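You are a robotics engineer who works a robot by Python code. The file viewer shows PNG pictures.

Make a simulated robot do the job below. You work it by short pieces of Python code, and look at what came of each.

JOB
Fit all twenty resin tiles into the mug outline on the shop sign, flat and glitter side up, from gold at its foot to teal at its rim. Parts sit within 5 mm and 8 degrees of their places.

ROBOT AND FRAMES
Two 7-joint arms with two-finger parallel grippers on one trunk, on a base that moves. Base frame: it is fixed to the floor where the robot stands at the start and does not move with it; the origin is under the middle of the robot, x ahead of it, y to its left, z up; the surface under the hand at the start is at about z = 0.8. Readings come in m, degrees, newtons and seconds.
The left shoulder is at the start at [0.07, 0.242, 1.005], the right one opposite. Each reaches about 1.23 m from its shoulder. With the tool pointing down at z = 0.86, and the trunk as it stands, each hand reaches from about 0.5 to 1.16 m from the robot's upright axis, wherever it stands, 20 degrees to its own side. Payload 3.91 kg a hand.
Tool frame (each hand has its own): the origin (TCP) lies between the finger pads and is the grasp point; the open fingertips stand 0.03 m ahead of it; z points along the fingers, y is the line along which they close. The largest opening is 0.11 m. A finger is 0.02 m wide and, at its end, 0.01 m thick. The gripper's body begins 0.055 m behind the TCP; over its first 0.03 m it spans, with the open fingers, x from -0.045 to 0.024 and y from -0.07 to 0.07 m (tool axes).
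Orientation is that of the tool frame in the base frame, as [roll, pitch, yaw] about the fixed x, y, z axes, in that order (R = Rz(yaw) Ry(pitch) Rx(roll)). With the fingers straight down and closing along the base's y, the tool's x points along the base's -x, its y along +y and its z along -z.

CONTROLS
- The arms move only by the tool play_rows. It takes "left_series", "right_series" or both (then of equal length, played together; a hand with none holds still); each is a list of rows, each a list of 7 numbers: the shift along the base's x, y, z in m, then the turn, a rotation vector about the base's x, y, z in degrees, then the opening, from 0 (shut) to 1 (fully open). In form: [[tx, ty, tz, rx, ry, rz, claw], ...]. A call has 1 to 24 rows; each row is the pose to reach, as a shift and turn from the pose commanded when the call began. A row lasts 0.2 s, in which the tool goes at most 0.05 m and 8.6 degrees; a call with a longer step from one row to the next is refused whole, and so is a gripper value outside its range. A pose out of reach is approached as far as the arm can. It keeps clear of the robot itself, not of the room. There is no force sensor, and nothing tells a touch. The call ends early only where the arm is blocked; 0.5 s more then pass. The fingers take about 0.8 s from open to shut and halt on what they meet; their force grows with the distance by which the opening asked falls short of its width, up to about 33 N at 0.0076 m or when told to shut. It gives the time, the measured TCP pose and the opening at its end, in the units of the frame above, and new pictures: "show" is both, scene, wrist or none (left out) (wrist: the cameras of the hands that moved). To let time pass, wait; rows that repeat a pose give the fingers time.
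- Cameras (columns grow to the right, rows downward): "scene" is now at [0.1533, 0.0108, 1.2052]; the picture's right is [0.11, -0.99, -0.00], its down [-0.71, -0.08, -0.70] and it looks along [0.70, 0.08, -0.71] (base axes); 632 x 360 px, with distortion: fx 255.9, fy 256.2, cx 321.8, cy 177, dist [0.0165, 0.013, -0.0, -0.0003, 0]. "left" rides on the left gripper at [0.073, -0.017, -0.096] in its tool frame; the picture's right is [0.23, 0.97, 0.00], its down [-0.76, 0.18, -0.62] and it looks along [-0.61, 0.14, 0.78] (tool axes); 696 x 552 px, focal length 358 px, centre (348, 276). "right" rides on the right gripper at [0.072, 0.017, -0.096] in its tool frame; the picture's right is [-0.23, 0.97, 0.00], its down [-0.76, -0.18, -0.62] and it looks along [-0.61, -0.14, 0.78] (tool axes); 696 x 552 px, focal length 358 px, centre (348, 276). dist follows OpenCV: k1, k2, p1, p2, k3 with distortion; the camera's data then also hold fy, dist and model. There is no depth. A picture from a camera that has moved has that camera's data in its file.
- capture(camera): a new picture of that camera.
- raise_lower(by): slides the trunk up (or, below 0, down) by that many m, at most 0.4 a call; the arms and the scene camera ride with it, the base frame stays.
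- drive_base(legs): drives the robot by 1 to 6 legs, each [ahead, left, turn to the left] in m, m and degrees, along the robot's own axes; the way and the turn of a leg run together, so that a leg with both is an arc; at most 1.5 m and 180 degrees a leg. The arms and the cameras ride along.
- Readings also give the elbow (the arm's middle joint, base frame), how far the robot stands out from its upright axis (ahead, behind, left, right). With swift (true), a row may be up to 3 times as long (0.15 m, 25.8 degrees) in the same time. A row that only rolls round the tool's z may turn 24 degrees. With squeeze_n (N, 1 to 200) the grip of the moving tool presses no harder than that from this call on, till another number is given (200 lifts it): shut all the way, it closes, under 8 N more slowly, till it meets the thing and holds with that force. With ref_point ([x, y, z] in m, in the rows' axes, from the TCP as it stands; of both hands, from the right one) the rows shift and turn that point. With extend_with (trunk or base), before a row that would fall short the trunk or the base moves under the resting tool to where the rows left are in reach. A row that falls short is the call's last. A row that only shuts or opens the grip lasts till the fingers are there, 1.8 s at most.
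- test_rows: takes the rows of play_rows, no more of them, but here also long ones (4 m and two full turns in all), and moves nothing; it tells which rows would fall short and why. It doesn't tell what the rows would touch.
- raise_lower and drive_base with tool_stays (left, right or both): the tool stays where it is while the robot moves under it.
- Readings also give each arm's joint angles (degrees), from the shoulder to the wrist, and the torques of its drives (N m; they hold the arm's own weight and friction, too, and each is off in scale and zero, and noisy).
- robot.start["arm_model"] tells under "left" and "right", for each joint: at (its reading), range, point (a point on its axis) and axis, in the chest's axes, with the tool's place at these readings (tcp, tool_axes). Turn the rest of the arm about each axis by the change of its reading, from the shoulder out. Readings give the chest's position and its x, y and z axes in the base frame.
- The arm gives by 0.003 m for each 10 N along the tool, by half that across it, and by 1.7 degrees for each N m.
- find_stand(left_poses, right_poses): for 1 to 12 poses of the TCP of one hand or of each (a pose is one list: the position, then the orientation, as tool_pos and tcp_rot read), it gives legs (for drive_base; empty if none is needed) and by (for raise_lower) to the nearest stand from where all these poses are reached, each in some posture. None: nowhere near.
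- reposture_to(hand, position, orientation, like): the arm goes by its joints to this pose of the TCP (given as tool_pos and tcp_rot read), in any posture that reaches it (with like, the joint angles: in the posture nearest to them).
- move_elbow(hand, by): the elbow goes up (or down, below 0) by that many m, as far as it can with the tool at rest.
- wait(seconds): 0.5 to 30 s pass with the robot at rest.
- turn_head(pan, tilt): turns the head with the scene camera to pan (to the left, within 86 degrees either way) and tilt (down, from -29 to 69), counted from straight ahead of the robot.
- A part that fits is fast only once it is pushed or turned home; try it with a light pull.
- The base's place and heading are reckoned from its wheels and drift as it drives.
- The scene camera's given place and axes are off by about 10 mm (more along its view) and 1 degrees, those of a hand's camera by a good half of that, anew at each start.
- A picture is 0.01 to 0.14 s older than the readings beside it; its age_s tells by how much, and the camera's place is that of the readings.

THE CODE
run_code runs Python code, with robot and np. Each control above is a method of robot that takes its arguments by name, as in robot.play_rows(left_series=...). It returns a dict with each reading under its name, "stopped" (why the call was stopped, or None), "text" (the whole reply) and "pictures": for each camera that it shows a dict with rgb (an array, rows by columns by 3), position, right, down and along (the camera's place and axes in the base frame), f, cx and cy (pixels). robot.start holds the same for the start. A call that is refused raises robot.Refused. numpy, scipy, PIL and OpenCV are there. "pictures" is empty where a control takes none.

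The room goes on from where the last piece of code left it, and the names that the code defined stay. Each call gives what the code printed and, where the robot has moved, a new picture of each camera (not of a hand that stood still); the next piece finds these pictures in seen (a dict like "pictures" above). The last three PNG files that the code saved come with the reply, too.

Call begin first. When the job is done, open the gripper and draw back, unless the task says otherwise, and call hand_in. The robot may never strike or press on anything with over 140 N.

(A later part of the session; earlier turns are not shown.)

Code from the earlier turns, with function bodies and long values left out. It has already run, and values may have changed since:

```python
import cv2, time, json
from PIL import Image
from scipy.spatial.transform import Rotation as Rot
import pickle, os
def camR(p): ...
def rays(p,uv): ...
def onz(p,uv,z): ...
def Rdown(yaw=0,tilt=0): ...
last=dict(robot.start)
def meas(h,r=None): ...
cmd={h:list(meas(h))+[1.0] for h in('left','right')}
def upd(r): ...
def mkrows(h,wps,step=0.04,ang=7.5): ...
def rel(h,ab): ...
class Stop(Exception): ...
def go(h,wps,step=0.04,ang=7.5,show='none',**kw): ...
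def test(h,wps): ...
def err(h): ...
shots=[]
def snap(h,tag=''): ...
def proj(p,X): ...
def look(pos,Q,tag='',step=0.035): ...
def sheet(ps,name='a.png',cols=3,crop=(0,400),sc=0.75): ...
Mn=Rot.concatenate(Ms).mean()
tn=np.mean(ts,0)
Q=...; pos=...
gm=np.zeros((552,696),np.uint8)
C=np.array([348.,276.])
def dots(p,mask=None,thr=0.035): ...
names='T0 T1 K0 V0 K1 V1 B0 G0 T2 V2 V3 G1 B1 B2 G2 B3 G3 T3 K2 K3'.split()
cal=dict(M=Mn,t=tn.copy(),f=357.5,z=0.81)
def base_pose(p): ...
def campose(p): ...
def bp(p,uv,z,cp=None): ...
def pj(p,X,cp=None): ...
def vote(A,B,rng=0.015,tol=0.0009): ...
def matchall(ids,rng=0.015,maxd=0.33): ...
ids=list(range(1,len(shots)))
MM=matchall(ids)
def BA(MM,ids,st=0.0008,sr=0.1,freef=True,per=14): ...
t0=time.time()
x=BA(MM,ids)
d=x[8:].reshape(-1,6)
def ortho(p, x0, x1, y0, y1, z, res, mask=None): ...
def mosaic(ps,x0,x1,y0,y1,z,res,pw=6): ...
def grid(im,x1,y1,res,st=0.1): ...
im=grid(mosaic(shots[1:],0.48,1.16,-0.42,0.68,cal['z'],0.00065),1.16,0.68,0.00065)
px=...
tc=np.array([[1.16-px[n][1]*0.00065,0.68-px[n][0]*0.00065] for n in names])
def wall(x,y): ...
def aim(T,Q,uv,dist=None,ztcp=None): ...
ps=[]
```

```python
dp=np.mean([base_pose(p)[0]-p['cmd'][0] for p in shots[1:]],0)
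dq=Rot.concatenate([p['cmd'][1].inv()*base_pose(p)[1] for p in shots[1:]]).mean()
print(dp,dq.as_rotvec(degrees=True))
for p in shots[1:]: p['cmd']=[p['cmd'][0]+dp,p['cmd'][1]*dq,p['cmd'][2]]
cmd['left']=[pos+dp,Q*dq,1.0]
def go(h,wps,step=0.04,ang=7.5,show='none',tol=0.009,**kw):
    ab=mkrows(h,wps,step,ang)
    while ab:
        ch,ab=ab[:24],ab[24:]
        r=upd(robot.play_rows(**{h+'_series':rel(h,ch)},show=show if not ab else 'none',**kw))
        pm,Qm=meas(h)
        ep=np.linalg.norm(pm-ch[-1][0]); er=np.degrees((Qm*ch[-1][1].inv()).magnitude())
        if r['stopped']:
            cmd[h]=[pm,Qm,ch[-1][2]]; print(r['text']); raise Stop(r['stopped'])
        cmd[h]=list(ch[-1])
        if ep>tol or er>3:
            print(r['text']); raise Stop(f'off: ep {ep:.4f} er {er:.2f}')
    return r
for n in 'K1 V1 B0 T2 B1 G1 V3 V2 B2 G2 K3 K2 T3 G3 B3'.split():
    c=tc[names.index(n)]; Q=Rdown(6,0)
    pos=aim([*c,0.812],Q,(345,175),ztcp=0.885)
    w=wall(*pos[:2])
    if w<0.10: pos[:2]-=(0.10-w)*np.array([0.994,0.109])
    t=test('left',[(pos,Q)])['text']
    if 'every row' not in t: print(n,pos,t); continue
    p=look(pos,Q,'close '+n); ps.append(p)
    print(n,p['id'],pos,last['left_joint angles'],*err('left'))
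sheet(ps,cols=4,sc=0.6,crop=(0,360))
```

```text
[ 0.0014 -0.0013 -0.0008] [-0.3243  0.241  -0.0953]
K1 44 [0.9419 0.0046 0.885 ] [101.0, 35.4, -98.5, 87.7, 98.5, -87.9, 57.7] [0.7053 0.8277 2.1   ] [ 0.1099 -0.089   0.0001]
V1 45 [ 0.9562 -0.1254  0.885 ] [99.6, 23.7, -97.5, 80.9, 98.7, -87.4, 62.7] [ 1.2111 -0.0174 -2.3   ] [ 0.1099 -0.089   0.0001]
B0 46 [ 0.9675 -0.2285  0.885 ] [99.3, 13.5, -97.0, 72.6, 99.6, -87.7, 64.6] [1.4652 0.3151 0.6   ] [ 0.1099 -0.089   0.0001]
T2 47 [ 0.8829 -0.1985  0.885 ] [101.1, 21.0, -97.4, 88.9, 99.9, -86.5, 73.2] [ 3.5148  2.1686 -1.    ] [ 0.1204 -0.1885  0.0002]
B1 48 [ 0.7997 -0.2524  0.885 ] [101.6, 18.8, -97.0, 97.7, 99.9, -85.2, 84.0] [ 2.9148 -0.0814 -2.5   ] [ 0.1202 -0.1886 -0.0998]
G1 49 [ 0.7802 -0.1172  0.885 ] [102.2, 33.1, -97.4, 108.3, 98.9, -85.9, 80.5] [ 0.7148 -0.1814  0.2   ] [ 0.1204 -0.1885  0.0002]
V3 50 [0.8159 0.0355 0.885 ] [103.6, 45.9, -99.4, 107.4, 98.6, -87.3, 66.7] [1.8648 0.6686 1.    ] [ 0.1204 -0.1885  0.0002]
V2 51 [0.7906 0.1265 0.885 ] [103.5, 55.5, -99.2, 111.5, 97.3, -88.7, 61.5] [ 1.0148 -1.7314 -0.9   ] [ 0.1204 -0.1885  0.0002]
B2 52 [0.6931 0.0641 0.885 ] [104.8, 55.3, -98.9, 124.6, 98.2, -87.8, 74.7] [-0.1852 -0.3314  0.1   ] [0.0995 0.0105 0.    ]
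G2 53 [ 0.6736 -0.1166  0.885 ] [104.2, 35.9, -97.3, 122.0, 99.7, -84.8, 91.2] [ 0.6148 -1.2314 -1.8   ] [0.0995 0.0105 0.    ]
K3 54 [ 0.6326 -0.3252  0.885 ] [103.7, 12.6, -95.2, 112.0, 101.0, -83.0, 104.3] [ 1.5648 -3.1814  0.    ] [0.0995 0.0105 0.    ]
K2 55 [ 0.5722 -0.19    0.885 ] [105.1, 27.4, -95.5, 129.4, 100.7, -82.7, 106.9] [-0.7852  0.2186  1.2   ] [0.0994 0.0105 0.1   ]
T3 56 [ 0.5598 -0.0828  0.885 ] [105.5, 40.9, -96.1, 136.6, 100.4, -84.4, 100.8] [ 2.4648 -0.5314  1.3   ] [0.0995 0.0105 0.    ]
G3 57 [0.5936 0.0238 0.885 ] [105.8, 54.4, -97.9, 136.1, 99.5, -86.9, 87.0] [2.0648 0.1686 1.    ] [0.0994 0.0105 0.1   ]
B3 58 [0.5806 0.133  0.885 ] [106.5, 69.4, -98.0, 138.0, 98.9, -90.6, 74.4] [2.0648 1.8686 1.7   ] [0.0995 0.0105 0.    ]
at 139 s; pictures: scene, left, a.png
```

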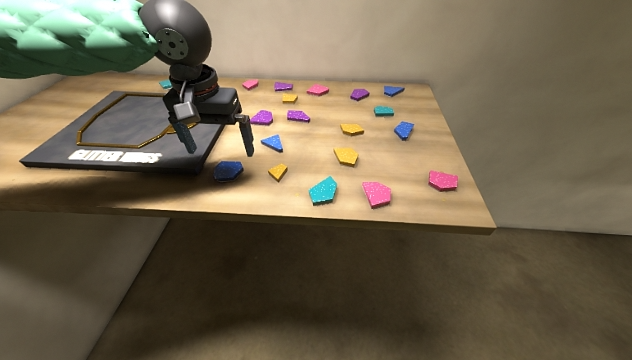

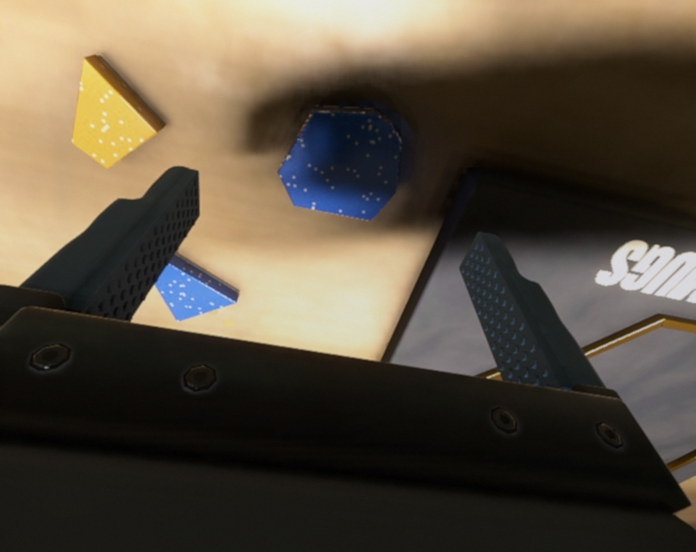

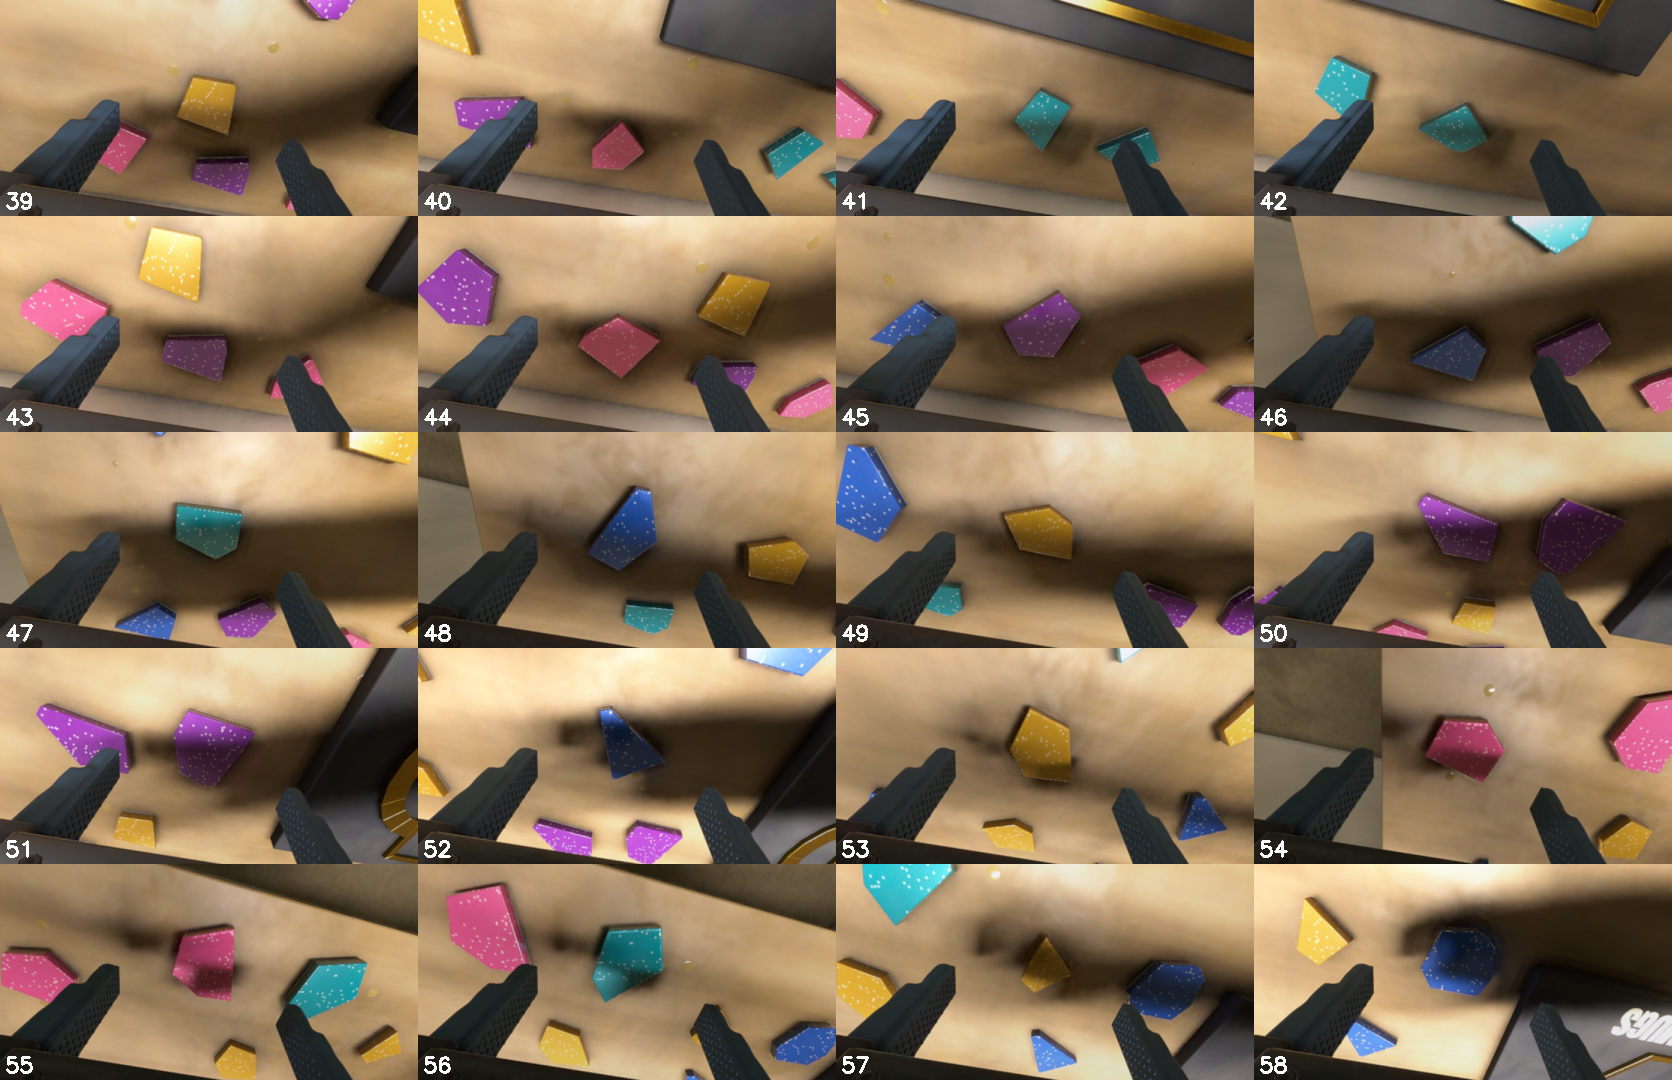

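```python
ps=[]
go('left',[((0.62,0.2,0.93),Rdown(6))])
for pos,yw in [((0.62,0.37,0.91),6),((0.61,0.47,0.91),6),((0.70,0.50,0.91),6),((0.71,0.37,0.91),6),((0.80,0.37,0.91),6),((0.79,0.50,0.91),6),((0.76,0.47,0.92),96),((0.65,0.46,0.92),96),((0.66,0.40,0.92),-84),((0.77,0.41,0.92),-84),((0.75,0.44,0.97),-174),((0.64,0.43,0.92),-174),((0.70,0.44,0.99),6)]:
    Q=Rdown(yw)
    mid=[]
    cy=np.degrees(np.arctan2(*(-cmd['left'][1].apply([1,0,0])[1::-1])))
    if abs(cy-yw)>150: mid=[((np.array(pos)+cmd['left'][0])/2,Rdown((cy+yw)/2))]
    t=test('left',mid+[(pos,Q)])['text']
    if 'every row' not in t: print(pos,t); continue
    if mid: go('left',mid)
    p=look(pos,Q,'sign'); ps.append(p)
    print(p['id'],pos,last['left_joint angles'],last['left_elbow'],*err('left'))
sheet(ps,cols=4,sc=0.6,crop=(0,380))
pickle.dump(shots,open('shots.pkl','wb'))
```

```text
59 (0.62, 0.37, 0.91) [106.8, 88.0, -95.8, 123.8, 96.3, -98.4, 42.4] [0.195, 0.6314, 1.0221] [-0.2 -0.3 -0.8] [-0. -0.  0.]
60 (0.61, 0.47, 0.91) [104.5, 93.8, -93.2, 117.3, 94.1, -100.1, 30.0] [0.1428, 0.6365, 1.0086] [ 2.1 -0.1 -0.7] [-0. -0.  0.]
61 (0.7, 0.5, 0.91) [102.7, 86.1, -93.5, 105.3, 93.1, -98.2, 25.5] [0.2126, 0.6314, 1.0322] [-3.5  0.1  2.4] [ 0.1308 -0.2879  0.0003]
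62 (0.71, 0.37, 0.91) [102.6, 79.5, -93.9, 113.3, 95.1, -96.5, 40.2] [0.2745, 0.6171, 1.0402] [ 1.1  0.2 -0.3] [ 0.1311 -0.2878  0.1003]
63 (0.8, 0.37, 0.91) [99.7, 71.3, -92.5, 101.9, 94.1, -95.4, 36.9] [0.3456, 0.597, 1.0542] [-0.4 -0.4  2.3] [ 0.0104 -0.0995 -0.1   ]
64 (0.79, 0.5, 0.91) [100.7, 76.9, -93.4, 94.1, 92.7, -96.3, 23.4] [0.2948, 0.6086, 1.0456] [-2.1 -2.1 -0.7] [-0.0891 -0.1098 -0.1001]
65 (0.76, 0.47, 0.92) [101.6, 78.8, -93.2, 100.0, 93.3, -97.6, 117.5] [0.2815, 0.6165, 1.0451] [ 0.6 -0.7 -0.8] [ 0.2777  0.23   -0.0995]
66 (0.65, 0.46, 0.92) [100.5, 89.6, -89.7, 114.1, 94.2, -99.8, 120.9] [0.1796, 0.6371, 1.0276] [-2.4  1.3  0.2] [ 0.3771  0.2404 -0.0993]
(0.66, 0.4, 0.92) left hand would fall short: row 2 (row 2: joint 7 at its end (1 is at the shoulder); short by 0.015 m and 134.0 degrees; another posture of the arm reaches the last pose; with extend_with the robot looks for a place from which the rows are in reach)
(0.77, 0.41, 0.92) left hand would fall short: row 2 (row 2: joint 7 at its end (1 is at the shoulder); short by 0.032 m and 131.0 degrees; another posture of the arm reaches the last pose; with extend_with the robot looks for a place from which the rows are in reach)
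(0.75, 0.44, 0.97) left hand would fall short: row 2 (row 2: joint 7 at its end (1 is at the shoulder); short by 0.01 m and 38.0 degrees; another posture of the arm reaches the last pose; with extend_with the robot looks for a place from which the rows are in reach)
(0.64, 0.43, 0.92) left hand would fall short: row 2 (row 2: joint 7 at its end (1 is at the shoulder); short by 0.003 m and 42.0 degrees; another posture of the arm reaches the last pose; with extend_with the robot looks for a place from which the rows are in reach)
67 (0.7, 0.44, 0.99) [101.6, 82.4, -85.1, 108.1, 96.7, -104.7, 32.9] [0.2452, 0.6259, 1.0477] [-0.4 -0.3 -1.4] [-0.2878 -0.1311  0.0997]
at 163 s; pictures: scene, left, a.png
```

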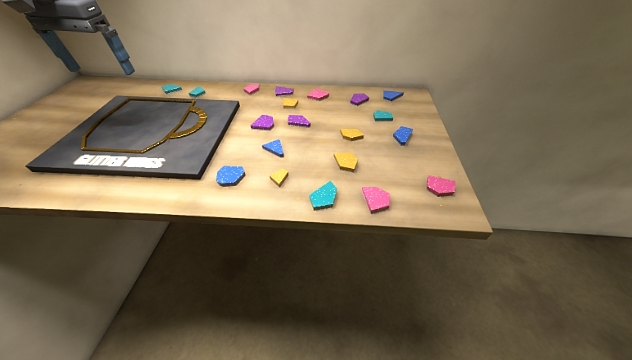

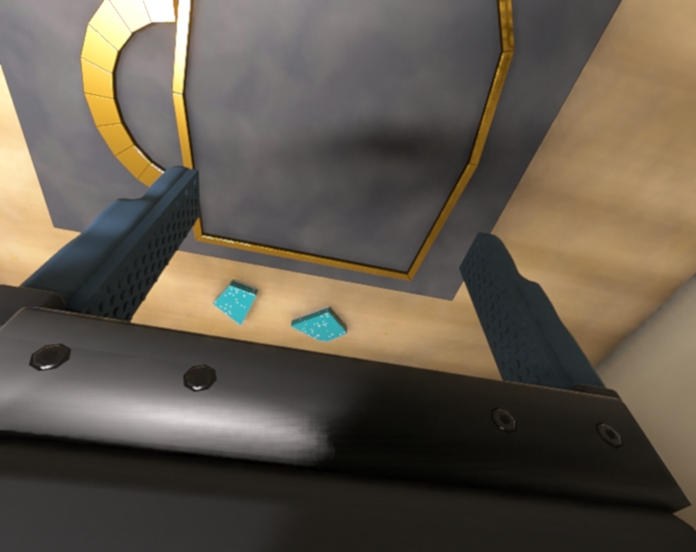

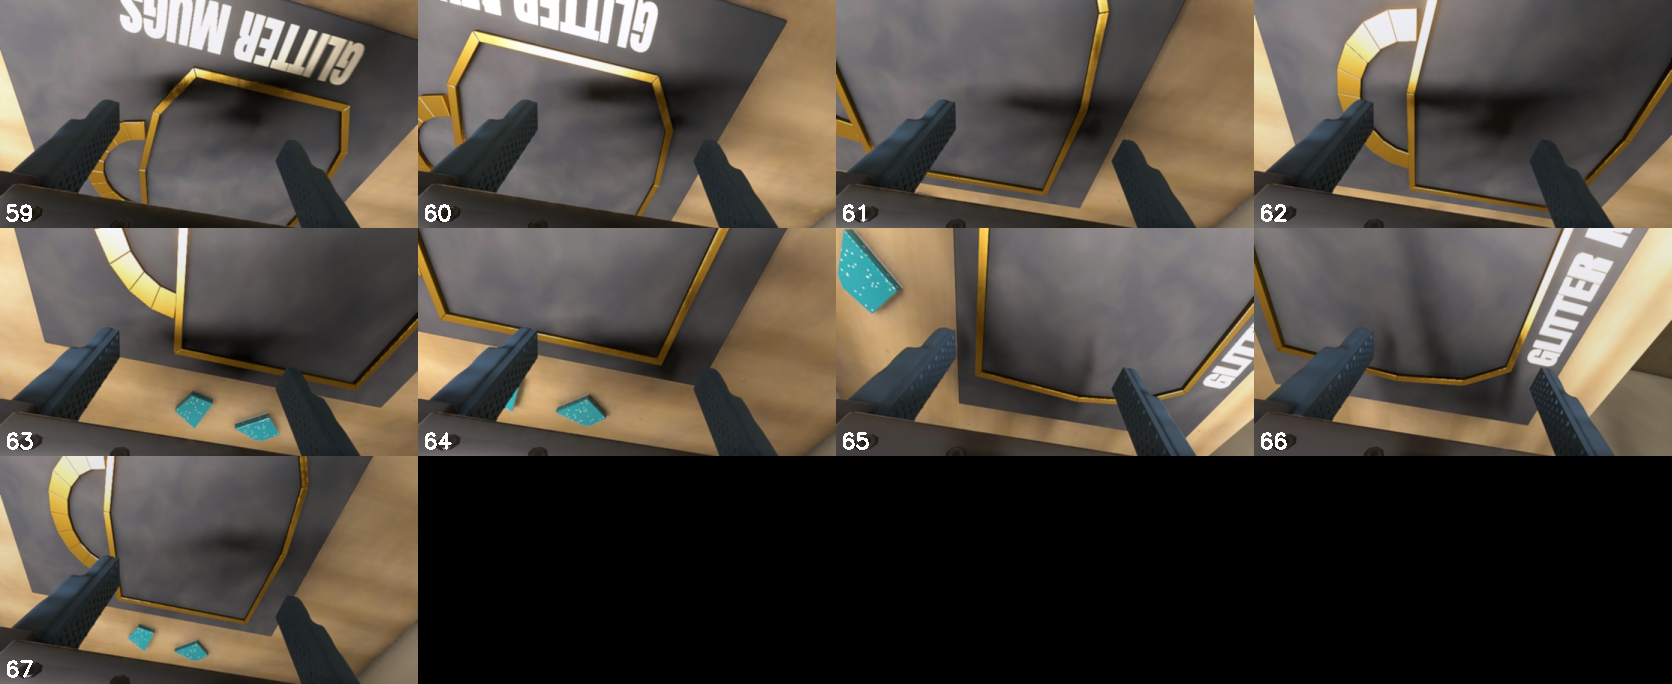

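```python
for p in shots[1:]:
    if 'dots' not in p: p['dots']=dots(p)
ids=list(range(1,len(shots))); MM=matchall(ids,rng=0.008,maxd=0.3); print(len(MM),np.bincount([m[0] for m in MM],minlength=20))
t0=time.time(); x=BA(MM,ids,st=0.0015,sr=0.15,per=8); print(time.time()-t0)
cnt=np.bincount([m[1] for m in MM]+[m[2] for m in MM],minlength=len(shots))
A=[]
for p in shots[1:]:
    if cnt[p['id']]<8: continue
    t,Q=p['T']; Qc=Rot.from_matrix(camR(p))*Mn.inv()
    A.append(np.r_[p['id'],(p['cmd'][0]-t)*1000,(p['tp']-t)*1000,(p['position']-Qc.apply(tn)-t)*1000,(p['cmd'][1]*Q.inv()).as_rotvec(degrees=True),(p['tq']*Q.inv()).as_rotvec(degrees=True),(Qc*Q.inv()).as_rotvec(degrees=True)])
A=np.array(A)
np.set_printoptions(linewidth=200)
print(A.round(1)[:,:10]); print(A.std(0).round(2)); print(A[(A[:,0]>21)&(A[:,0]<39)].std(0).round(2))
```

```text
1016 [ 10  15   3  79  66  15   6 250  20 185 245  11   3  55  14   6   5  10  12   6]
median px 0.1354744098950165 90% 0.5013502594863976 x [-0.3989 -0.0159 -0.7608  1.2753  2.7692 -0.615   2.0743  0.8966] sd [0.0499 0.0706 0.0836 0.3272 0.3131 1.7614 1.7791 0.176 ]
19.447250604629517
[[ 6.  -0.7  0.9  0.7  0.1 -0.8  0.6  0.   0.8 -0.1]
 [ 7.   0.8  2.2 -1.5  0.   0.8 -1.7 -0.   0.2 -0.5]
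 [ 8.  -0.3 -0.2 -2.6  0.5 -0.1 -0.2 -0.2  0.1 -0.8]
 [ 9.  -0.2 -0.4  0.  -0.2 -0.1  0.2  0.3  0.1  0. ]
 [12.   1.2 -0.9 -1.   0.3 -0.6  0.5 -0.2  0.8  0.8]
 [13.  -0.6 -0.2  2.7  0.1 -0.3 -0.8  0.1  0.9  0.5]
 [14.   1.8  1.5  0.5  0.4 -0.4 -0.1  1.2 -0.1  0.5]
 [15.   1.5 -0.1 -1.1 -0.1 -1.  -1.  -0.4 -0.4 -0.4]
 [16.  -2.7 -0.3  1.8  0.7 -0.  -0.  -0.2 -0.2  0.4]
 [17.   0.3  0.1  0.4  0.3 -0.5  0.3 -0.3 -0.5 -0.7]
 [18.   4.1  0.   0.6  0.4  0.4 -0.1  0.4 -0.5 -1. ]
 [19.  -0.1  1.6  0.4 -0.   0.4 -1.  -0.7  1.1 -0.5]
 [21.  -0.2  0.9  0.3  0.5 -0.8 -0.5 -0.3  0.1  0.4]
 [22.  -0.7 -0.5 -0.3 -0.6  0.   0.6 -0.3  0.8 -0.7]
 [23.  -0.3 -0.1  1.1 -0.5  0.1  0.2 -0.  -0.   0.1]
 [24.  -1.2  1.1 -0.3 -0.5  0.2  0.1  0.8 -1.2 -0.5]
 [25.   0.7  0.6 -0.5 -1.1 -0.2  0.2  1.3 -0.7 -0.4]
 [26.   0.1  2.8 -0.4 -0.7  0.3  0.5  0.9  1.   0. ]
 [27.  -0.6  1.  -0.2  0.   0.1 -0.3  1.4 -0.9 -0.5]
 [28.   0.6  0.6  0.5  0.5  1.  -0.1  0.1  0.4 -0.2]
 [29.   2.5 -0.8  0.3  0.2  0.4  1.4 -0.8  0.1 -0.6]
 [30.   1.  -0.3 -1.5  0.1 -0.1 -0.5  1.1  0.2 -0.6]
 [31.   0.2 -1.6 -0.4  1.  -1.  -0.4  0.8  0.2  0.3]
 [32.  -1.1 -1.2  0.8 -0.6 -0.4  0.9 -0.6  1.3  0.6]
 [33.  -0.3 -2.3 -0.5 -1.  -0.8  0.2  0.1  1.6  1. ]
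 [34.  -2.1 -1.4 -0.2 -1.2 -0.6  0.6  1.4  0.5 -1.3]
 [35.  -1.1  0.1  0.9 -1.5 -1.  -0.4  1.6  0.   0.9]
 [36.  -1.8  0.1  1.8 -1.6 -1.7  0.7  0.3  0.9  0.6]
 [37.  -0.1 -0.6 -0.3 -1.6 -0.2  0.1  0.6  1.3 -0.1]
 [38.   2.1 -0.4 -0.3  0.8 -0.6  0.5 -0.4  1.2 -0.6]
 [39.  -0.3  1.5  1.1  0.3  0.1  1.   0.2 -0.3 -0.4]
 [40.  -1.2 -0.8  0.6 -0.3  0.8  0.3 -0.4 -0.1  0.1]
 [42.  -1.9 -0.6 -1.4  0.7 -0.1  0.4  0.9  0.4  0.7]
 [43.  -1.8 -2.  -3.2  0.7 -0.4  0.2  0.7  0.6 -0.2]
 [44.  -0.6  0.6 -1.4  0.1  1.5  0.7  0.5 -0.4 -0.6]
 [45.  -2.4  0.   2.1 -1.2  0.  -0.2 -0.8 -0.1  0.1]
 [46.  -1.7  1.  -0.1 -0.3  1.3  0.5  0.  -0.   1. ]
 [47.  -3.4 -0.8  0.5  0.1  1.3 -0.5 -0.3 -0.6  0.4]
 [48.  -3.  -0.2  2.3 -0.  -0.3 -0.2 -0.6  0.3 -0.3]
 [49.  -1.6 -0.4 -0.  -0.9 -0.6  0.2  0.3  1.4  0.2]
 [50.  -1.8 -0.7 -0.5  0.  -0.   0.5  0.3  0.1 -0. ]
 [51.  -0.2  0.8  1.   0.8 -0.9  0.1 -0.4 -0.2  0.7]
 [52.   0.3  1.3  0.7  0.1  0.9  0.8 -0.4  0.3 -0.7]
 [53.  -0.5  0.2  0.8  0.1 -1.  -1.   0.4  0.1 -0.4]
 [55.   0.7 -0.7 -1.2 -0.1 -0.4  0.  -0.5  0.1 -0.8]
 [56.  -2.3  0.2 -1.1  0.2 -0.4  0.2 -1.   0.3 -0.6]
 [57.  -1.7  0.9  0.8  0.4  1.1  1.8 -0.9 -0.8 -0. ]
 [58.  -1.4 -1.8 -1.3  0.7  0.1  0.4 -0.6 -0.  -0.4]]
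[14.97  1.46  1.05  1.18  0.65  0.69  0.63  0.66  0.63  0.56  0.09  0.13  0.09  0.06  0.08  0.07  0.05  0.04  0.05]
[4.9  1.21 1.16 0.76 0.78 0.63 0.49 0.73 0.78 0.61 0.12 0.14 0.1  0.07 0.09 0.07 0.05 0.06 0.06]
at 163 s; pictures: none, as the robot has not moved
```

```python
Am=np.vstack([np.c_[p['tq'].as_matrix(),np.eye(3)][:,:5] for p in shots[1:]]); bm=np.concatenate([p['position']-p['tp'] for p in shots[1:]])
sol=np.linalg.lstsq(Am,bm,rcond=None)[0]; print(sol,(Am@sol-bm).std())
tn=sol[:3].copy(); bcam=np.r_[sol[3:],0]
def base_pose(p):
    Qc=Rot.from_matrix(camR(p))*Mn.inv()
    return (p['position']-bcam-Qc.apply(tn)+p['tp'])/2,Qc
x=BA(MM,ids,st=0.0006,sr=0.06,per=8)
def tileview(k,ps=None,half=0.045,res=0.0002,z=None,c=None,nb=5):
    c=tc[k] if c is None else c; z=z or cal['z']; L=[]
    for p in ps or shots[1:]:
        cc,R=campose(p); u=pj(p,[*c,z])[0]
        if not(30<u[0]<666 and 25<u[1]<400): continue
        d=np.linalg.norm(cc-[*c,z]); cs=(cc[2]-z)/d
        if d>0.33: continue
        im,ok,_=ortho(p,c[0]-half,c[0]+half,c[1]-half,c[1]+half,z,res)
        n=im.shape[0]; yy,xx=np.mgrid[:n,:n]; core=np.hypot(yy-n/2,xx-n/2)<0.036/res
        if ok[core].mean()<0.97: continue
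        c2=np.hypot(yy-n/2,xx-n/2)<0.015/res
        wash=(im[c2].min(1)>190).mean()
        L.append((d/cs*(1+wash),p['id'],im))
    L.sort(key=lambda a:a[0]); return L[:nb]
TV={}
ims=[]
for k,n in enumerate(names):
    L=tileview(k); TV[n]=L; print(n,[(l[1],round(l[0],2)) for l in L])
    st_=np.stack([l[2].astype(np.float32)*(150/np.percentile(l[2][175:275,175:275].max(2),50)) for l in L])
    im=np.clip(st_.mean(0)*1.2,0,255).astype(np.uint8); cv2.putText(im,n,(5,25),0,0.8,(0,0,0),2); ims.append(im)
Image.fromarray(np.vstack([np.hstack(ims[i:i+4]) for i in(0,4,8)])).save('a.png')
Image.fromarray(np.vstack([np.hstack(ims[i:i+4]) for i in(12,16)])).save('b.png')
```

```text
[ 0.0728 -0.0167 -0.0956  0.001   0.0007] 0.000837448956243257
median px 0.1401577019751833 90% 0.5056046881015006 x [-0.3916 -0.0107 -0.7715  0.7637  3.0919 -0.9373  2.2399  0.8666] sd [0.0271 0.0321 0.0358 0.1501 0.1333 0.7494 0.757  0.1577]
T0 [(42, np.float64(0.22)), (21, np.float64(0.3)), (2, np.float64(0.34)), (64, np.float64(0.4)), (63, np.float64(0.47))]
T1 [(41, np.float64(0.21)), (20, np.float64(0.3)), (63, np.float64(0.37)), (1, np.float64(0.4)), (19, np.float64(0.41))]
K0 [(40, np.float64(0.25)), (19, np.float64(0.3)), (38, np.float64(0.42))]
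V0 [(43, np.float64(0.24)), (39, np.float64(0.3)), (32, np.float64(0.3)), (18, np.float64(0.31)), (25, np.float64(0.33))]
K1 [(44, np.float64(0.23)), (34, np.float64(0.31)), (17, np.float64(0.32)), (33, np.float64(0.36)), (24, np.float64(0.36))]
V1 [(45, np.float64(0.21)), (16, np.float64(0.32)), (47, np.float64(0.35))]
B0 [(46, np.float64(0.24)), (16, np.float64(0.33))]
G0 [(39, np.float64(0.2)), (32, np.float64(0.23)), (44, np.float64(0.24)), (33, np.float64(0.24)), (25, np.float64(0.24))]
T2 [(47, np.float64(0.2)), (15, np.float64(0.32)), (48, np.float64(0.34)), (16, np.float64(0.37))]
V2 [(51, np.float64(0.2)), (23, np.float64(0.23)), (33, np.float64(0.24)), (22, np.float64(0.24)), (50, np.float64(0.26))]
V3 [(50, np.float64(0.2)), (32, np.float64(0.23)), (30, np.float64(0.24)), (24, np.float64(0.25)), (22, np.float64(0.25))]
G1 [(49, np.float64(0.2)), (15, np.float64(0.32)), (11, np.float64(0.33)), (48, np.float64(0.33)), (14, np.float64(0.53))]
B1 [(48, np.float64(0.2)), (15, np.float64(0.3))]
B2 [(52, np.float64(0.2)), (6, np.float64(0.29)), (25, np.float64(0.32)), (24, np.float64(0.32)), (7, np.float64(0.33))]
G2 [(53, np.float64(0.2)), (8, np.float64(0.32)), (9, np.float64(0.35)), (11, np.float64(0.53))]
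B3 [(58, np.float64(0.2)), (7, np.float64(0.39)), (6, np.float64(0.52))]
G3 [(57, np.float64(0.2)), (7, np.float64(0.38)), (11, np.float64(0.42))]
T3 [(56, np.float64(0.2)), (9, np.float64(0.51)), (8, np.float64(0.52))]
K2 [(55, np.float64(0.2)), (8, np.float64(0.31)), (9, np.float64(0.43)), (10, np.float64(0.65))]
K3 [(54, np.float64(0.2)), (10, np.float64(0.26))]
at 163 s; pictures: a.png, b.png
```

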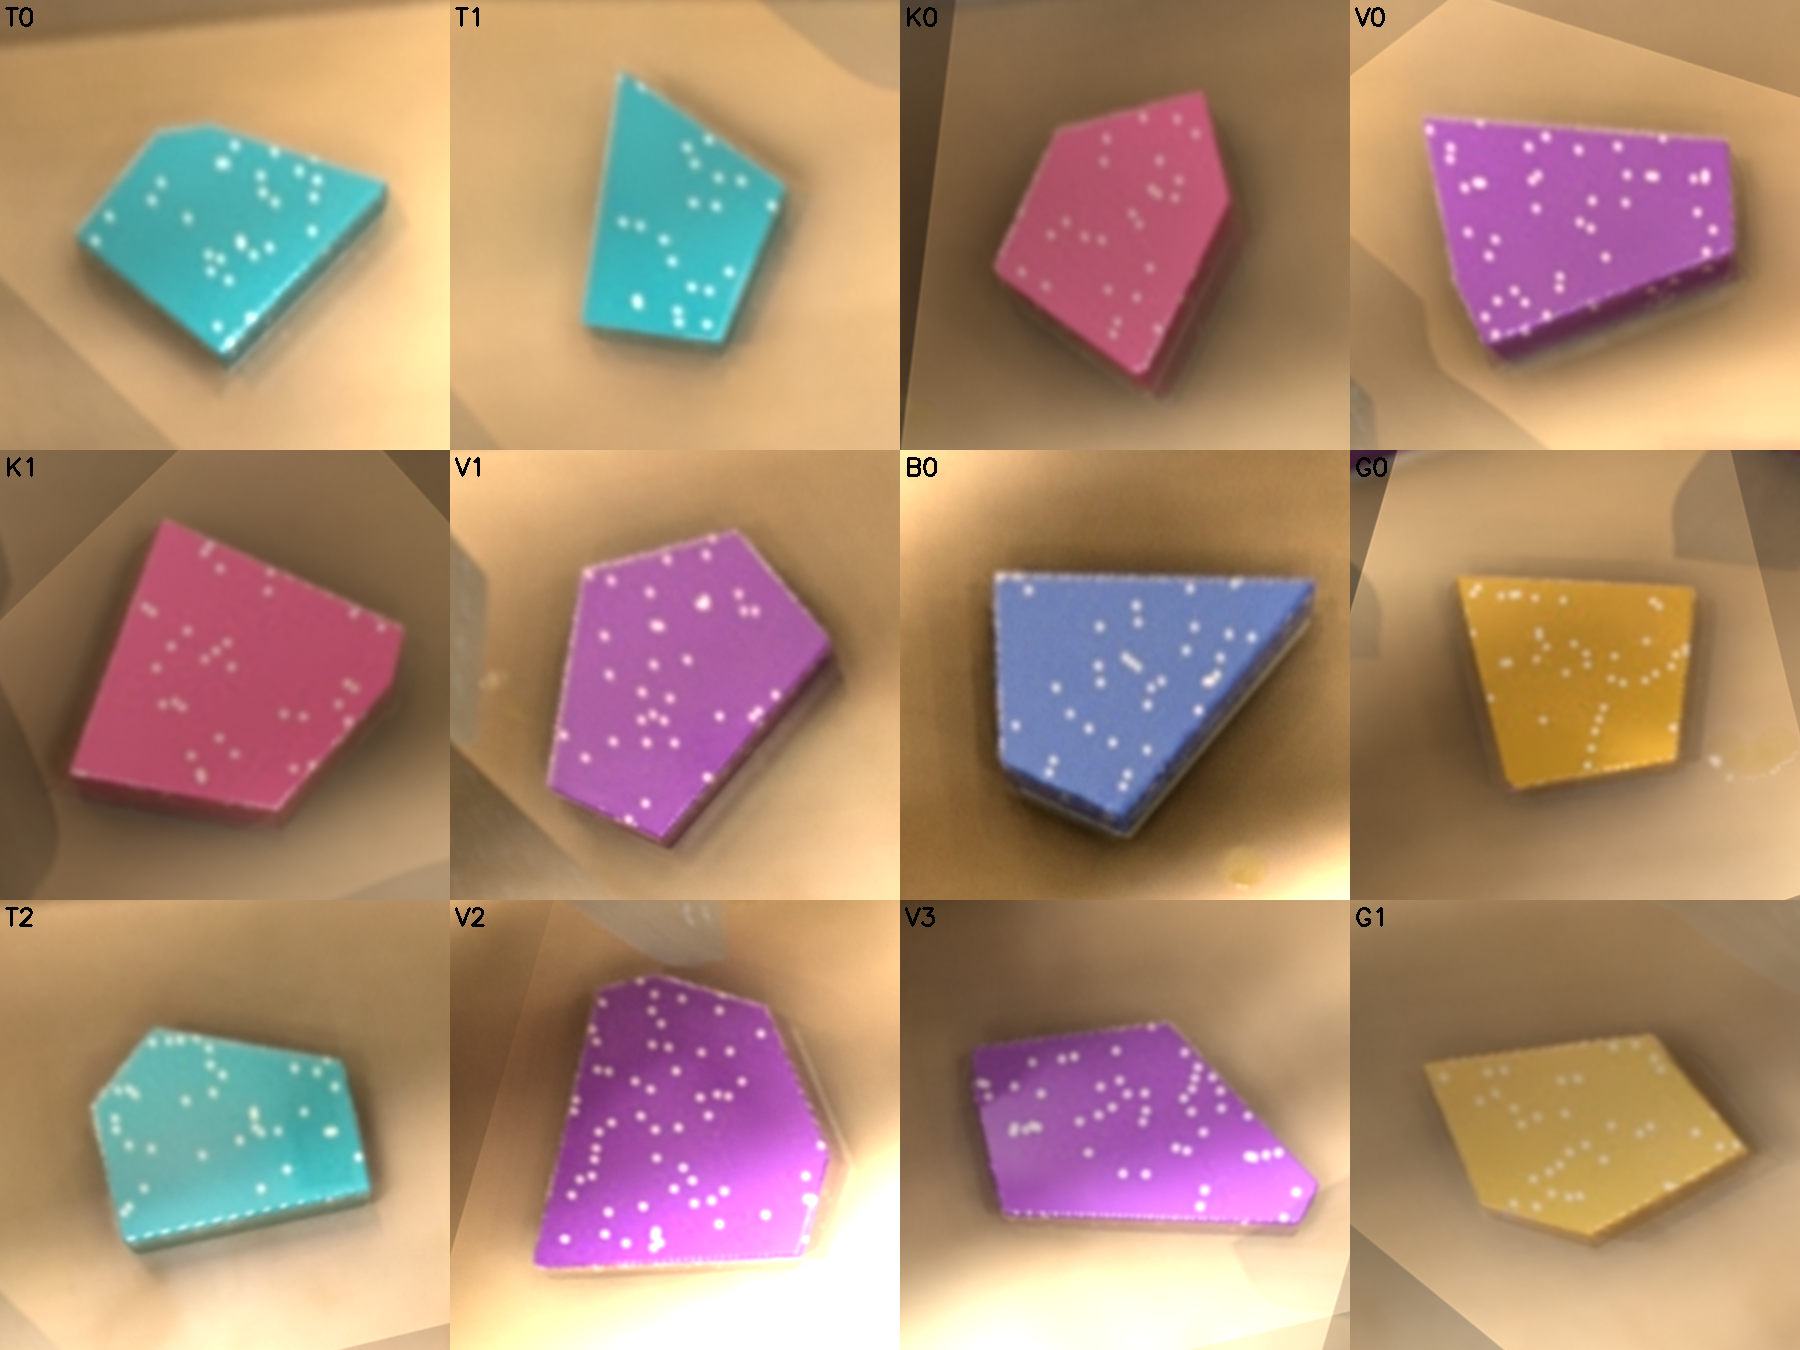

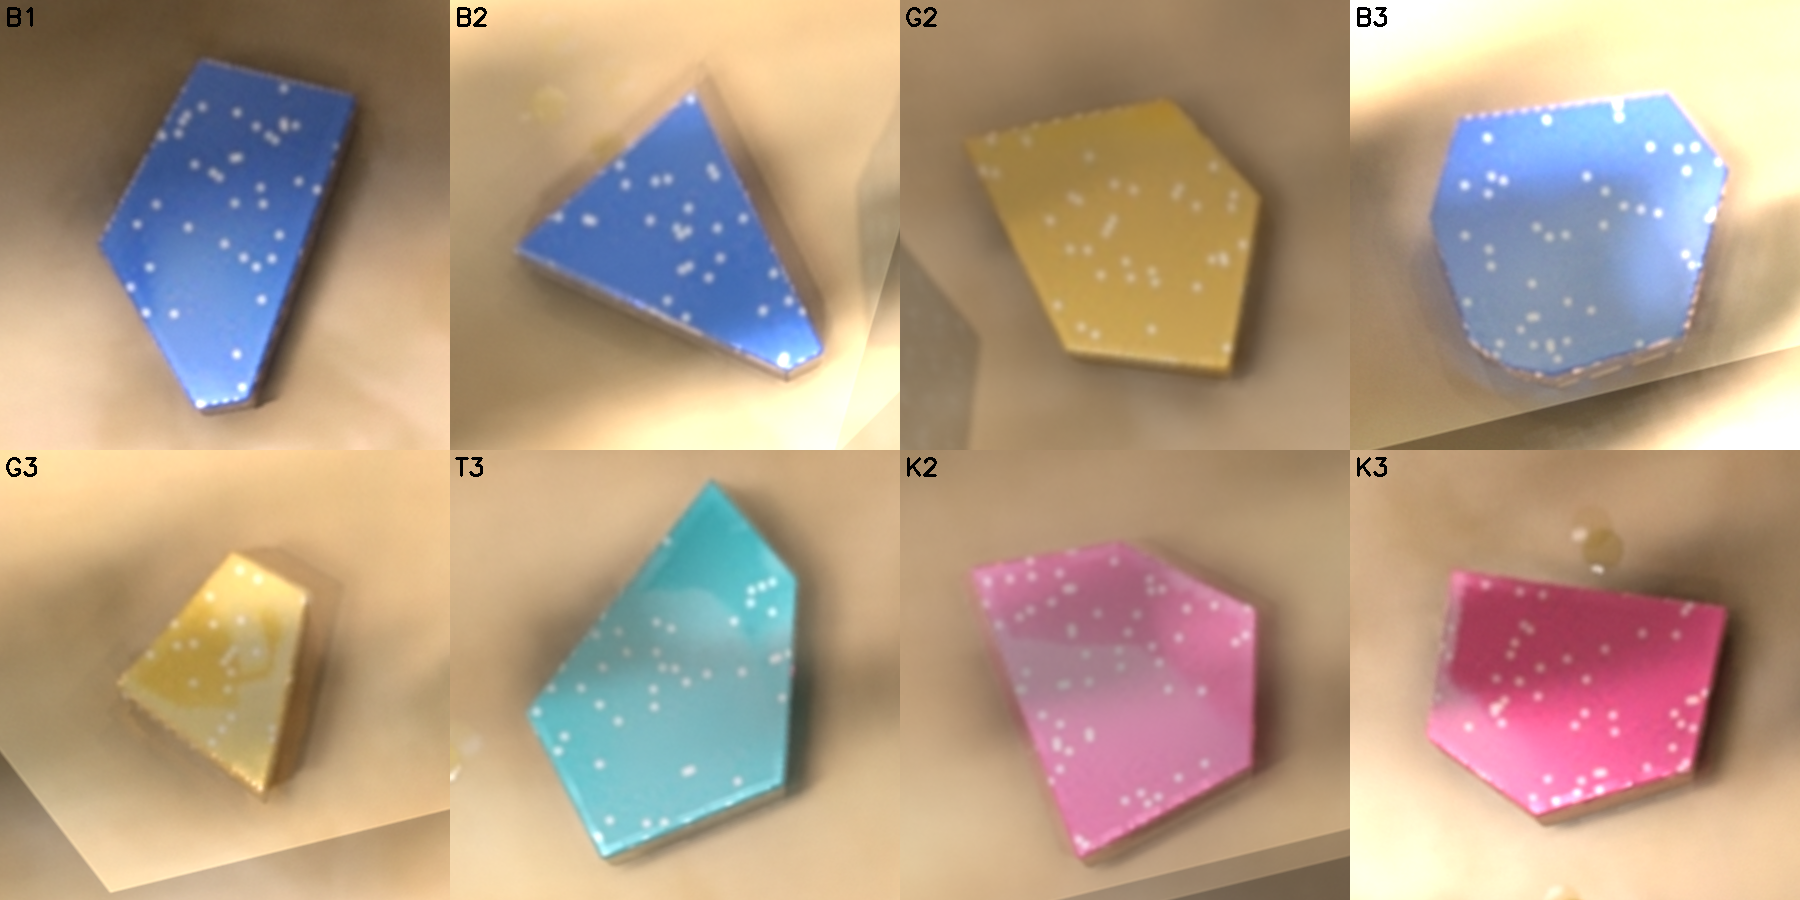

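```python
VP=dict(T0=[(76,237),(156,130),(210,122),(388,184),(226,357)],T1=[(621,69),(788,187),(723,343),(583,325)],K0=[(1057,128),(1203,90),(1230,198),(1141,377),(994,267)],V0=[(1423,117),(1730,141),(1733,251),(1487,345)],K1=[(164,518),(405,628),(390,685),(280,811),(69,774)],V1=[(583,569),(737,528),(831,641),(664,840),(547,785)],B0=[(994,572),(1317,579),(1118,817),(1000,762)],G0=[(1458,575),(1694,588),(1677,759),(1511,789)],T2=[(154,1026),(342,1060),(371,1196),(125,1239),(90,1104)],V2=[(597,989),(655,973),(768,1005),(828,1153),(804,1256),(533,1267)],V3=[(972,1047),(1168,1021),(1319,1184),(1299,1224),(1003,1217)],G1=[(1423,1065),(1654,1033),(1748,1150),(1590,1235),(1481,1205)],
B1=[(201,57),(356,94),(249,404),(197,409),(98,244)],B2=[(693,88),(824,352),(785,372),(514,249)],G2=[(964,141),(1170,97),(1261,197),(1230,371),(1066,351)],B3=[(1459,116),(1669,91),(1729,168),(1685,338),(1545,377),(1470,343),(1430,216)],G3=[(233,551),(308,595),(265,795),(117,683)],T3=[(712,479),(797,578),(785,782),(602,859),(526,712)],K2=[(971,569),(1123,540),(1256,608),(1253,767),(1078,858)],K3=[(1453,569),(1727,606),(1694,769),(1539,818),(1426,736)])
def area(P): return 0.5*np.sum(P[:,0]*np.roll(P[:,1],-1)-P[:,1]*np.roll(P[:,0],-1))
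def centroid(P):
    Q=np.roll(P,-1,0); cr=P[:,0]*Q[:,1]-P[:,1]*Q[:,0]; return ((P+Q)*cr[:,None]).sum(0)/(3*cr.sum())
poly={}
for k,n in enumerate(names):
    v=np.array(VP[n],float)%450
    P=np.c_[tc[k][0]+0.045-(v[:,1]+.5)*0.0002,tc[k][1]+0.045-(v[:,0]+.5)*0.0002]
    if area(P)<0: P=P[::-1]
    poly[n]=P; print(n,round(area(P)*1e6),(np.linalg.norm(np.roll(P,-1,0)-P,axis=1)*1000).round(1))
print('total',sum(area(P) for P in poly.values())*1e6)
def sweep(ps,box,zs,res=0.0004):
    out=[]
    for z in zs:
        G=[];O=[]
        for p in ps:
            im,ok,d=ortho(p,*box,z,res); g=np.log(im.astype(np.float32).mean(2)+20); g=cv2.GaussianBlur(g,(0,0),1.5)-cv2.GaussianBlur(g,(0,0),5)
            ok=cv2.erode((ok&(d<0.33)).astype(np.uint8),np.ones((21,21)))>0; G.append(g); O.append(ok)
        num=0;den=0
        for a in range(len(G)):
            for b in range(a):
                m=O[a]&O[b]
                if m.sum()>1000: num+=(G[a][m]*G[b][m]).sum(); den+=np.sqrt((G[a][m]**2).sum()*(G[b][m]**2).sum())
        out.append(num/den)
    return np.array(out)
sg=[shots[i] for i in [1,2,3,4,5,6,20,21,41,42,58]+list(range(59,68))]
zs=np.arange(0.814,0.832,0.001)
print(zs)
print('letters',sweep(sg,(0.54,0.585,0.29,0.49),zs))
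print('rim left',sweep(sg,(0.61,0.80,0.50,0.56),zs))
print('rim top',sweep(sg,(0.79,0.84,0.34,0.55),zs))
print('handle',sweep(sg,(0.66,0.81,0.26,0.32),zs))
```

```text
T0 1586 [47.4 37.7 10.9 26.7 38.4]
T1 1405 [28.2 33.8 40.9 51.8]
K0 1627 [36.7 40.  22.3 30.2 30.5]
V0 1916 [52.7 22.  61.6 47.4]
K1 2395 [42.8 33.5 11.8 53.  54.6]
V1 2198 [25.9 52.  29.4 31.9 43.8]
B0 2007 [26.  62.  64.6 38. ]
G0 1554 [33.7 34.4 47.3 44.1]
T2 1742 [27.9 49.9 27.8 38.2 20.2]
V2 2607 [54.2 21.2 31.9 23.5 12.  57.1]
V3 2052 [59.2  8.9 44.4 39.5 34.6]
G1 1692 [22.6 35.9 30.  46.6 30.3]
B1 2116 [38.5 10.4 65.6 31.9 42.7]
B2 1571 [59.5  8.8 58.9 48.2]
G2 2208 [33.  35.3 27.  42.1 46.7]
B3 2602 [26.6 16.5 29.1 35.1 19.5 42.3 20.8]
G3 988 [37.1 40.9 17.4 35.1]
T3 2493 [33.1 39.7 40.9 26.1 59.6]
K2 2399 [39.4 31.8 29.9 30.9 61.6]
K3 2196 [27.9 32.5 33.3 55.3 33.8]
total 39354.80000000003
[0.814 0.815 0.816 0.817 0.818 0.819 0.82  0.821 0.822 0.823 0.824 0.825 0.826 0.827 0.828 0.829 0.83  0.831 0.832]
letters [ 0.0846  0.1566  0.2546  0.3719  0.5041  0.6369  0.7285  0.7104  0.5843  0.4288  0.2978  0.1984  0.1249  0.069   0.0219 -0.0135 -0.0415 -0.0544 -0.0516]
rim left [0.0643 0.0547 0.0475 0.0535 0.0887 0.1661 0.2852 0.4172 0.5377 0.6313 0.6787 0.6523 0.5416 0.3819 0.2334 0.1384 0.0997 0.0945 0.1013]
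rim top [-0.013  -0.003   0.004   0.0064  0.0148  0.0447  0.1112  0.1958  0.3046  0.4125  0.4938  0.518   0.4689  0.3681  0.2566  0.1644  0.1009  0.064   0.0489]
handle [-0.0431 -0.0391 -0.0306 -0.0131  0.015   0.0538  0.1171  0.218   0.3597  0.5281  0.6769  0.7445  0.7037  0.5807  0.4297  0.2908  0.1837  0.1081  0.056 ]
at 163 s; pictures: none, as the robot has not moved
```

```python
zs=np.arange(0.798,0.809,0.001); print(zs)
cl=[shots[i] for i in list(range(22,45))+[13,17,18,19]]
print('table',sweep(cl,(0.835,0.875,0.03,0.16),zs,res=0.0003))
res=0.0002
im=mosaic([shots[i] for i in [1,2,3,4,5]+list(range(59,68))],0.57,0.85,0.30,0.57,0.8245,res,pw=8)
Image.fromarray(im).save('a.png'); print(im.shape)
```

```text
[0.798 0.799 0.8   0.801 0.802 0.803 0.804 0.805 0.806 0.807 0.808 0.809]
table [0.138  0.1605 0.1872 0.2105 0.2249 0.2298 0.2239 0.2079 0.1865 0.162  0.1342 0.108 ]
(1400, 1350, 3)
at 163 s; pictures: a.png
```

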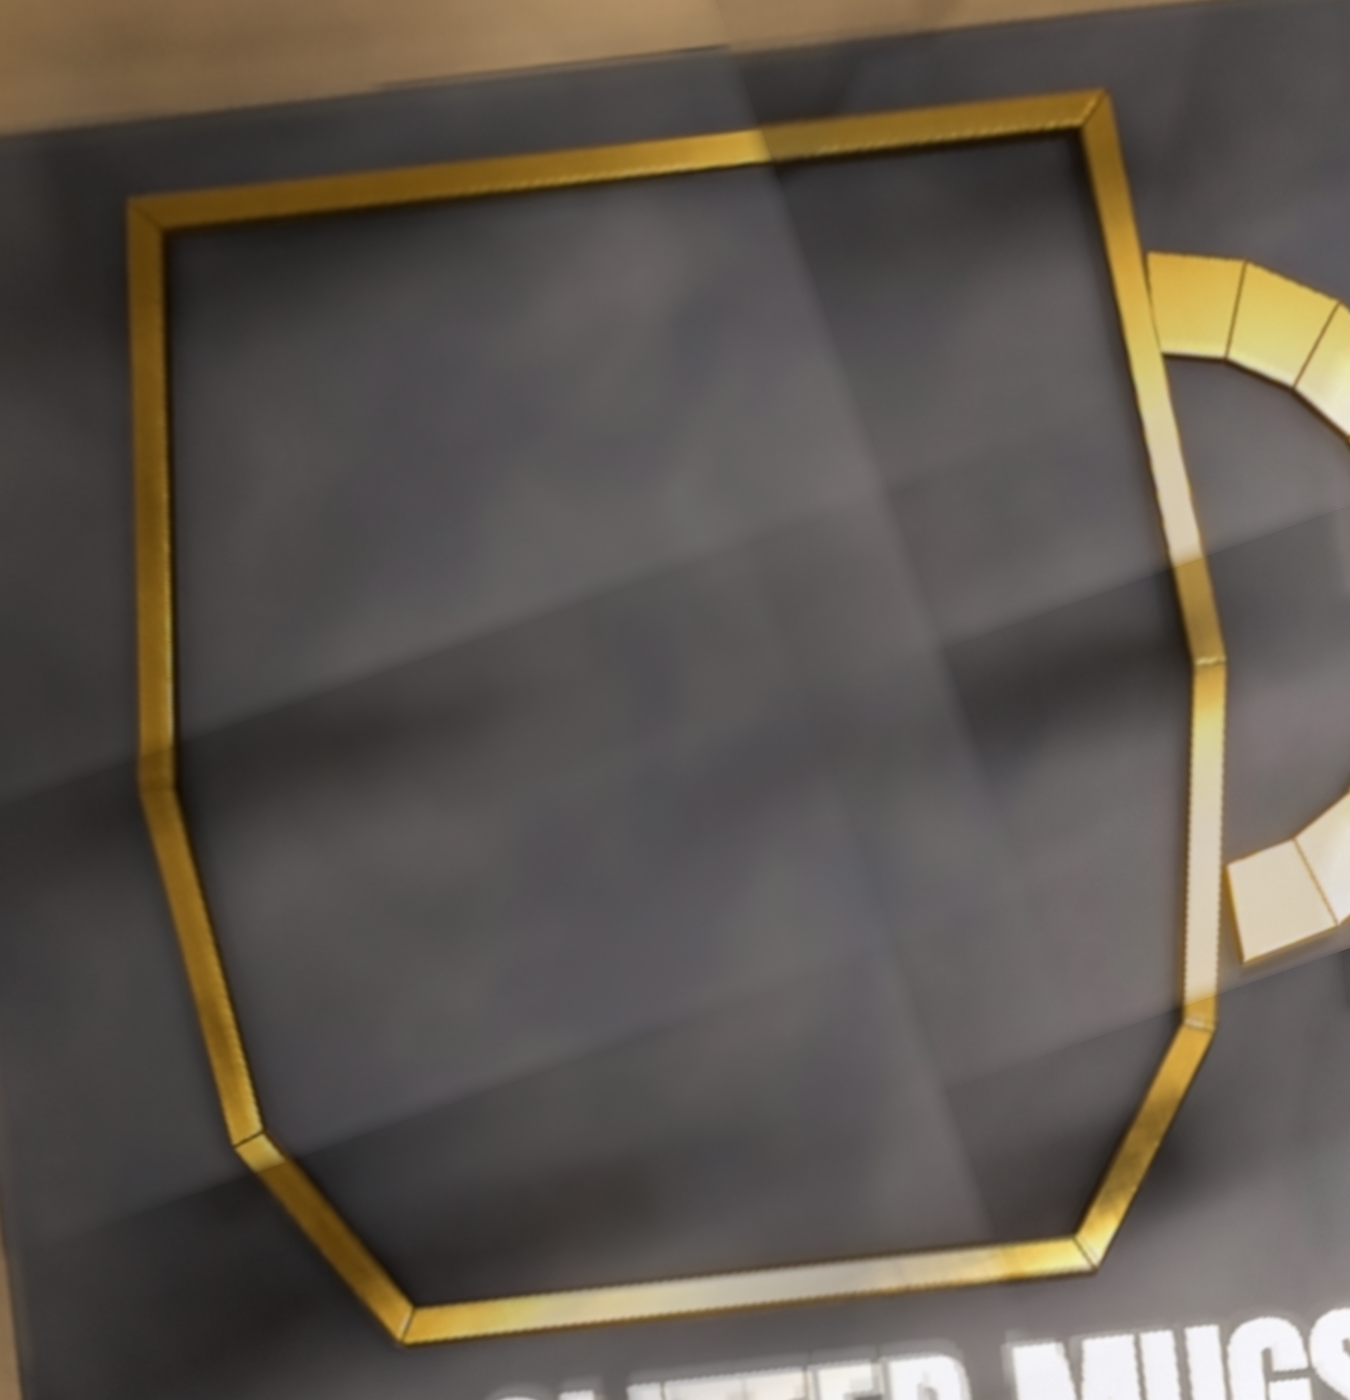

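```python
v=np.array([(165,231),(1081,129),(1194,663),(1184,1019),(1075,1237),(415,1306),(264,1130),(175,788)],float)
mug=np.c_[0.85-(v[:,1]+.5)*res,0.57-(v[:,0]+.5)*res]
if area(mug)<0: mug=mug[::-1]
print(area(mug)*1e6,(np.linalg.norm(np.roll(mug,-1,0)-mug,axis=1)*1000).round(1))
def normals(P):
    e=np.roll(P,-1,0)-P; e/=np.linalg.norm(e,axis=1)[:,None]; return np.c_[e[:,1],-e[:,0]]
def offset(P,d):
    n=normals(P); m=np.roll(n,1,0); return P+d*(n+m)/(1+(n*m).sum(1))[:,None]
for g in(0.001,0.0015,0.002,0.003): print(g,sum(area(offset(P,g/2)) for P in poly.values())*1e6,area(offset(mug,-g/2))*1e6)
try:
    import shapely; print(shapely.__version__)
except Exception as e: print(e)
for n in names:
    P=poly[n]; nn=normals(P); a=180-np.degrees(np.arccos((nn*np.roll(nn,1,0)).sum(1))); print(n,a.round(0))
nn=normals(mug); print(180-np.degrees(np.arccos((nn*np.roll(nn,1,0)).sum(1))))
```

```text
41411.51999999995 [ 70.7  46.4 132.7  48.7  71.2 109.2 184.3 111.4]
0.001 41149.00783426252 41025.081743578354
0.0015 42060.832036105865 40832.53401932273
0.002 42982.4697610907 40640.43389770398
0.003 44855.18578048438 40257.576462377
No module named 'shapely'
T0 [ 94.  66. 152. 135.  92.]
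T1 [ 89. 105. 103.  63.]
K0 [102.  80. 140.  89. 129.]
V0 [ 85. 109.  96.  70.]
K1 [ 80. 121. 154. 100.  86.]
V1 [106. 105. 100. 115. 114.]
B0 [117. 105.  51.  87.]
G0 [ 94. 106.  87.  73.]
T2 [126.  95.  88. 112. 119.]
V2 [ 75. 105. 145. 128. 149. 118.]
V3 [102. 115. 111. 125.  87.]
G1 [128. 136.  80. 121.  75.]
B1 [120. 115. 115.  84. 105.]
B2 [ 66. 128.  91.  74.]
G2 [123.  93. 128. 120.  76.]
B3 [146. 132. 140. 120. 128. 121. 113.]
G3 [ 86.  65. 108. 101.]
T3 [114.  95. 116. 136.  79.]
K2 [ 83. 119. 116. 142.  80.]
K3 [117. 126. 119.  86.  91.]
[166.4418 153.9587 124.6598 122.5334 155.044  166.4429  95.5942  95.3254]
at 163 s; pictures: none, as the robot has not moved
```

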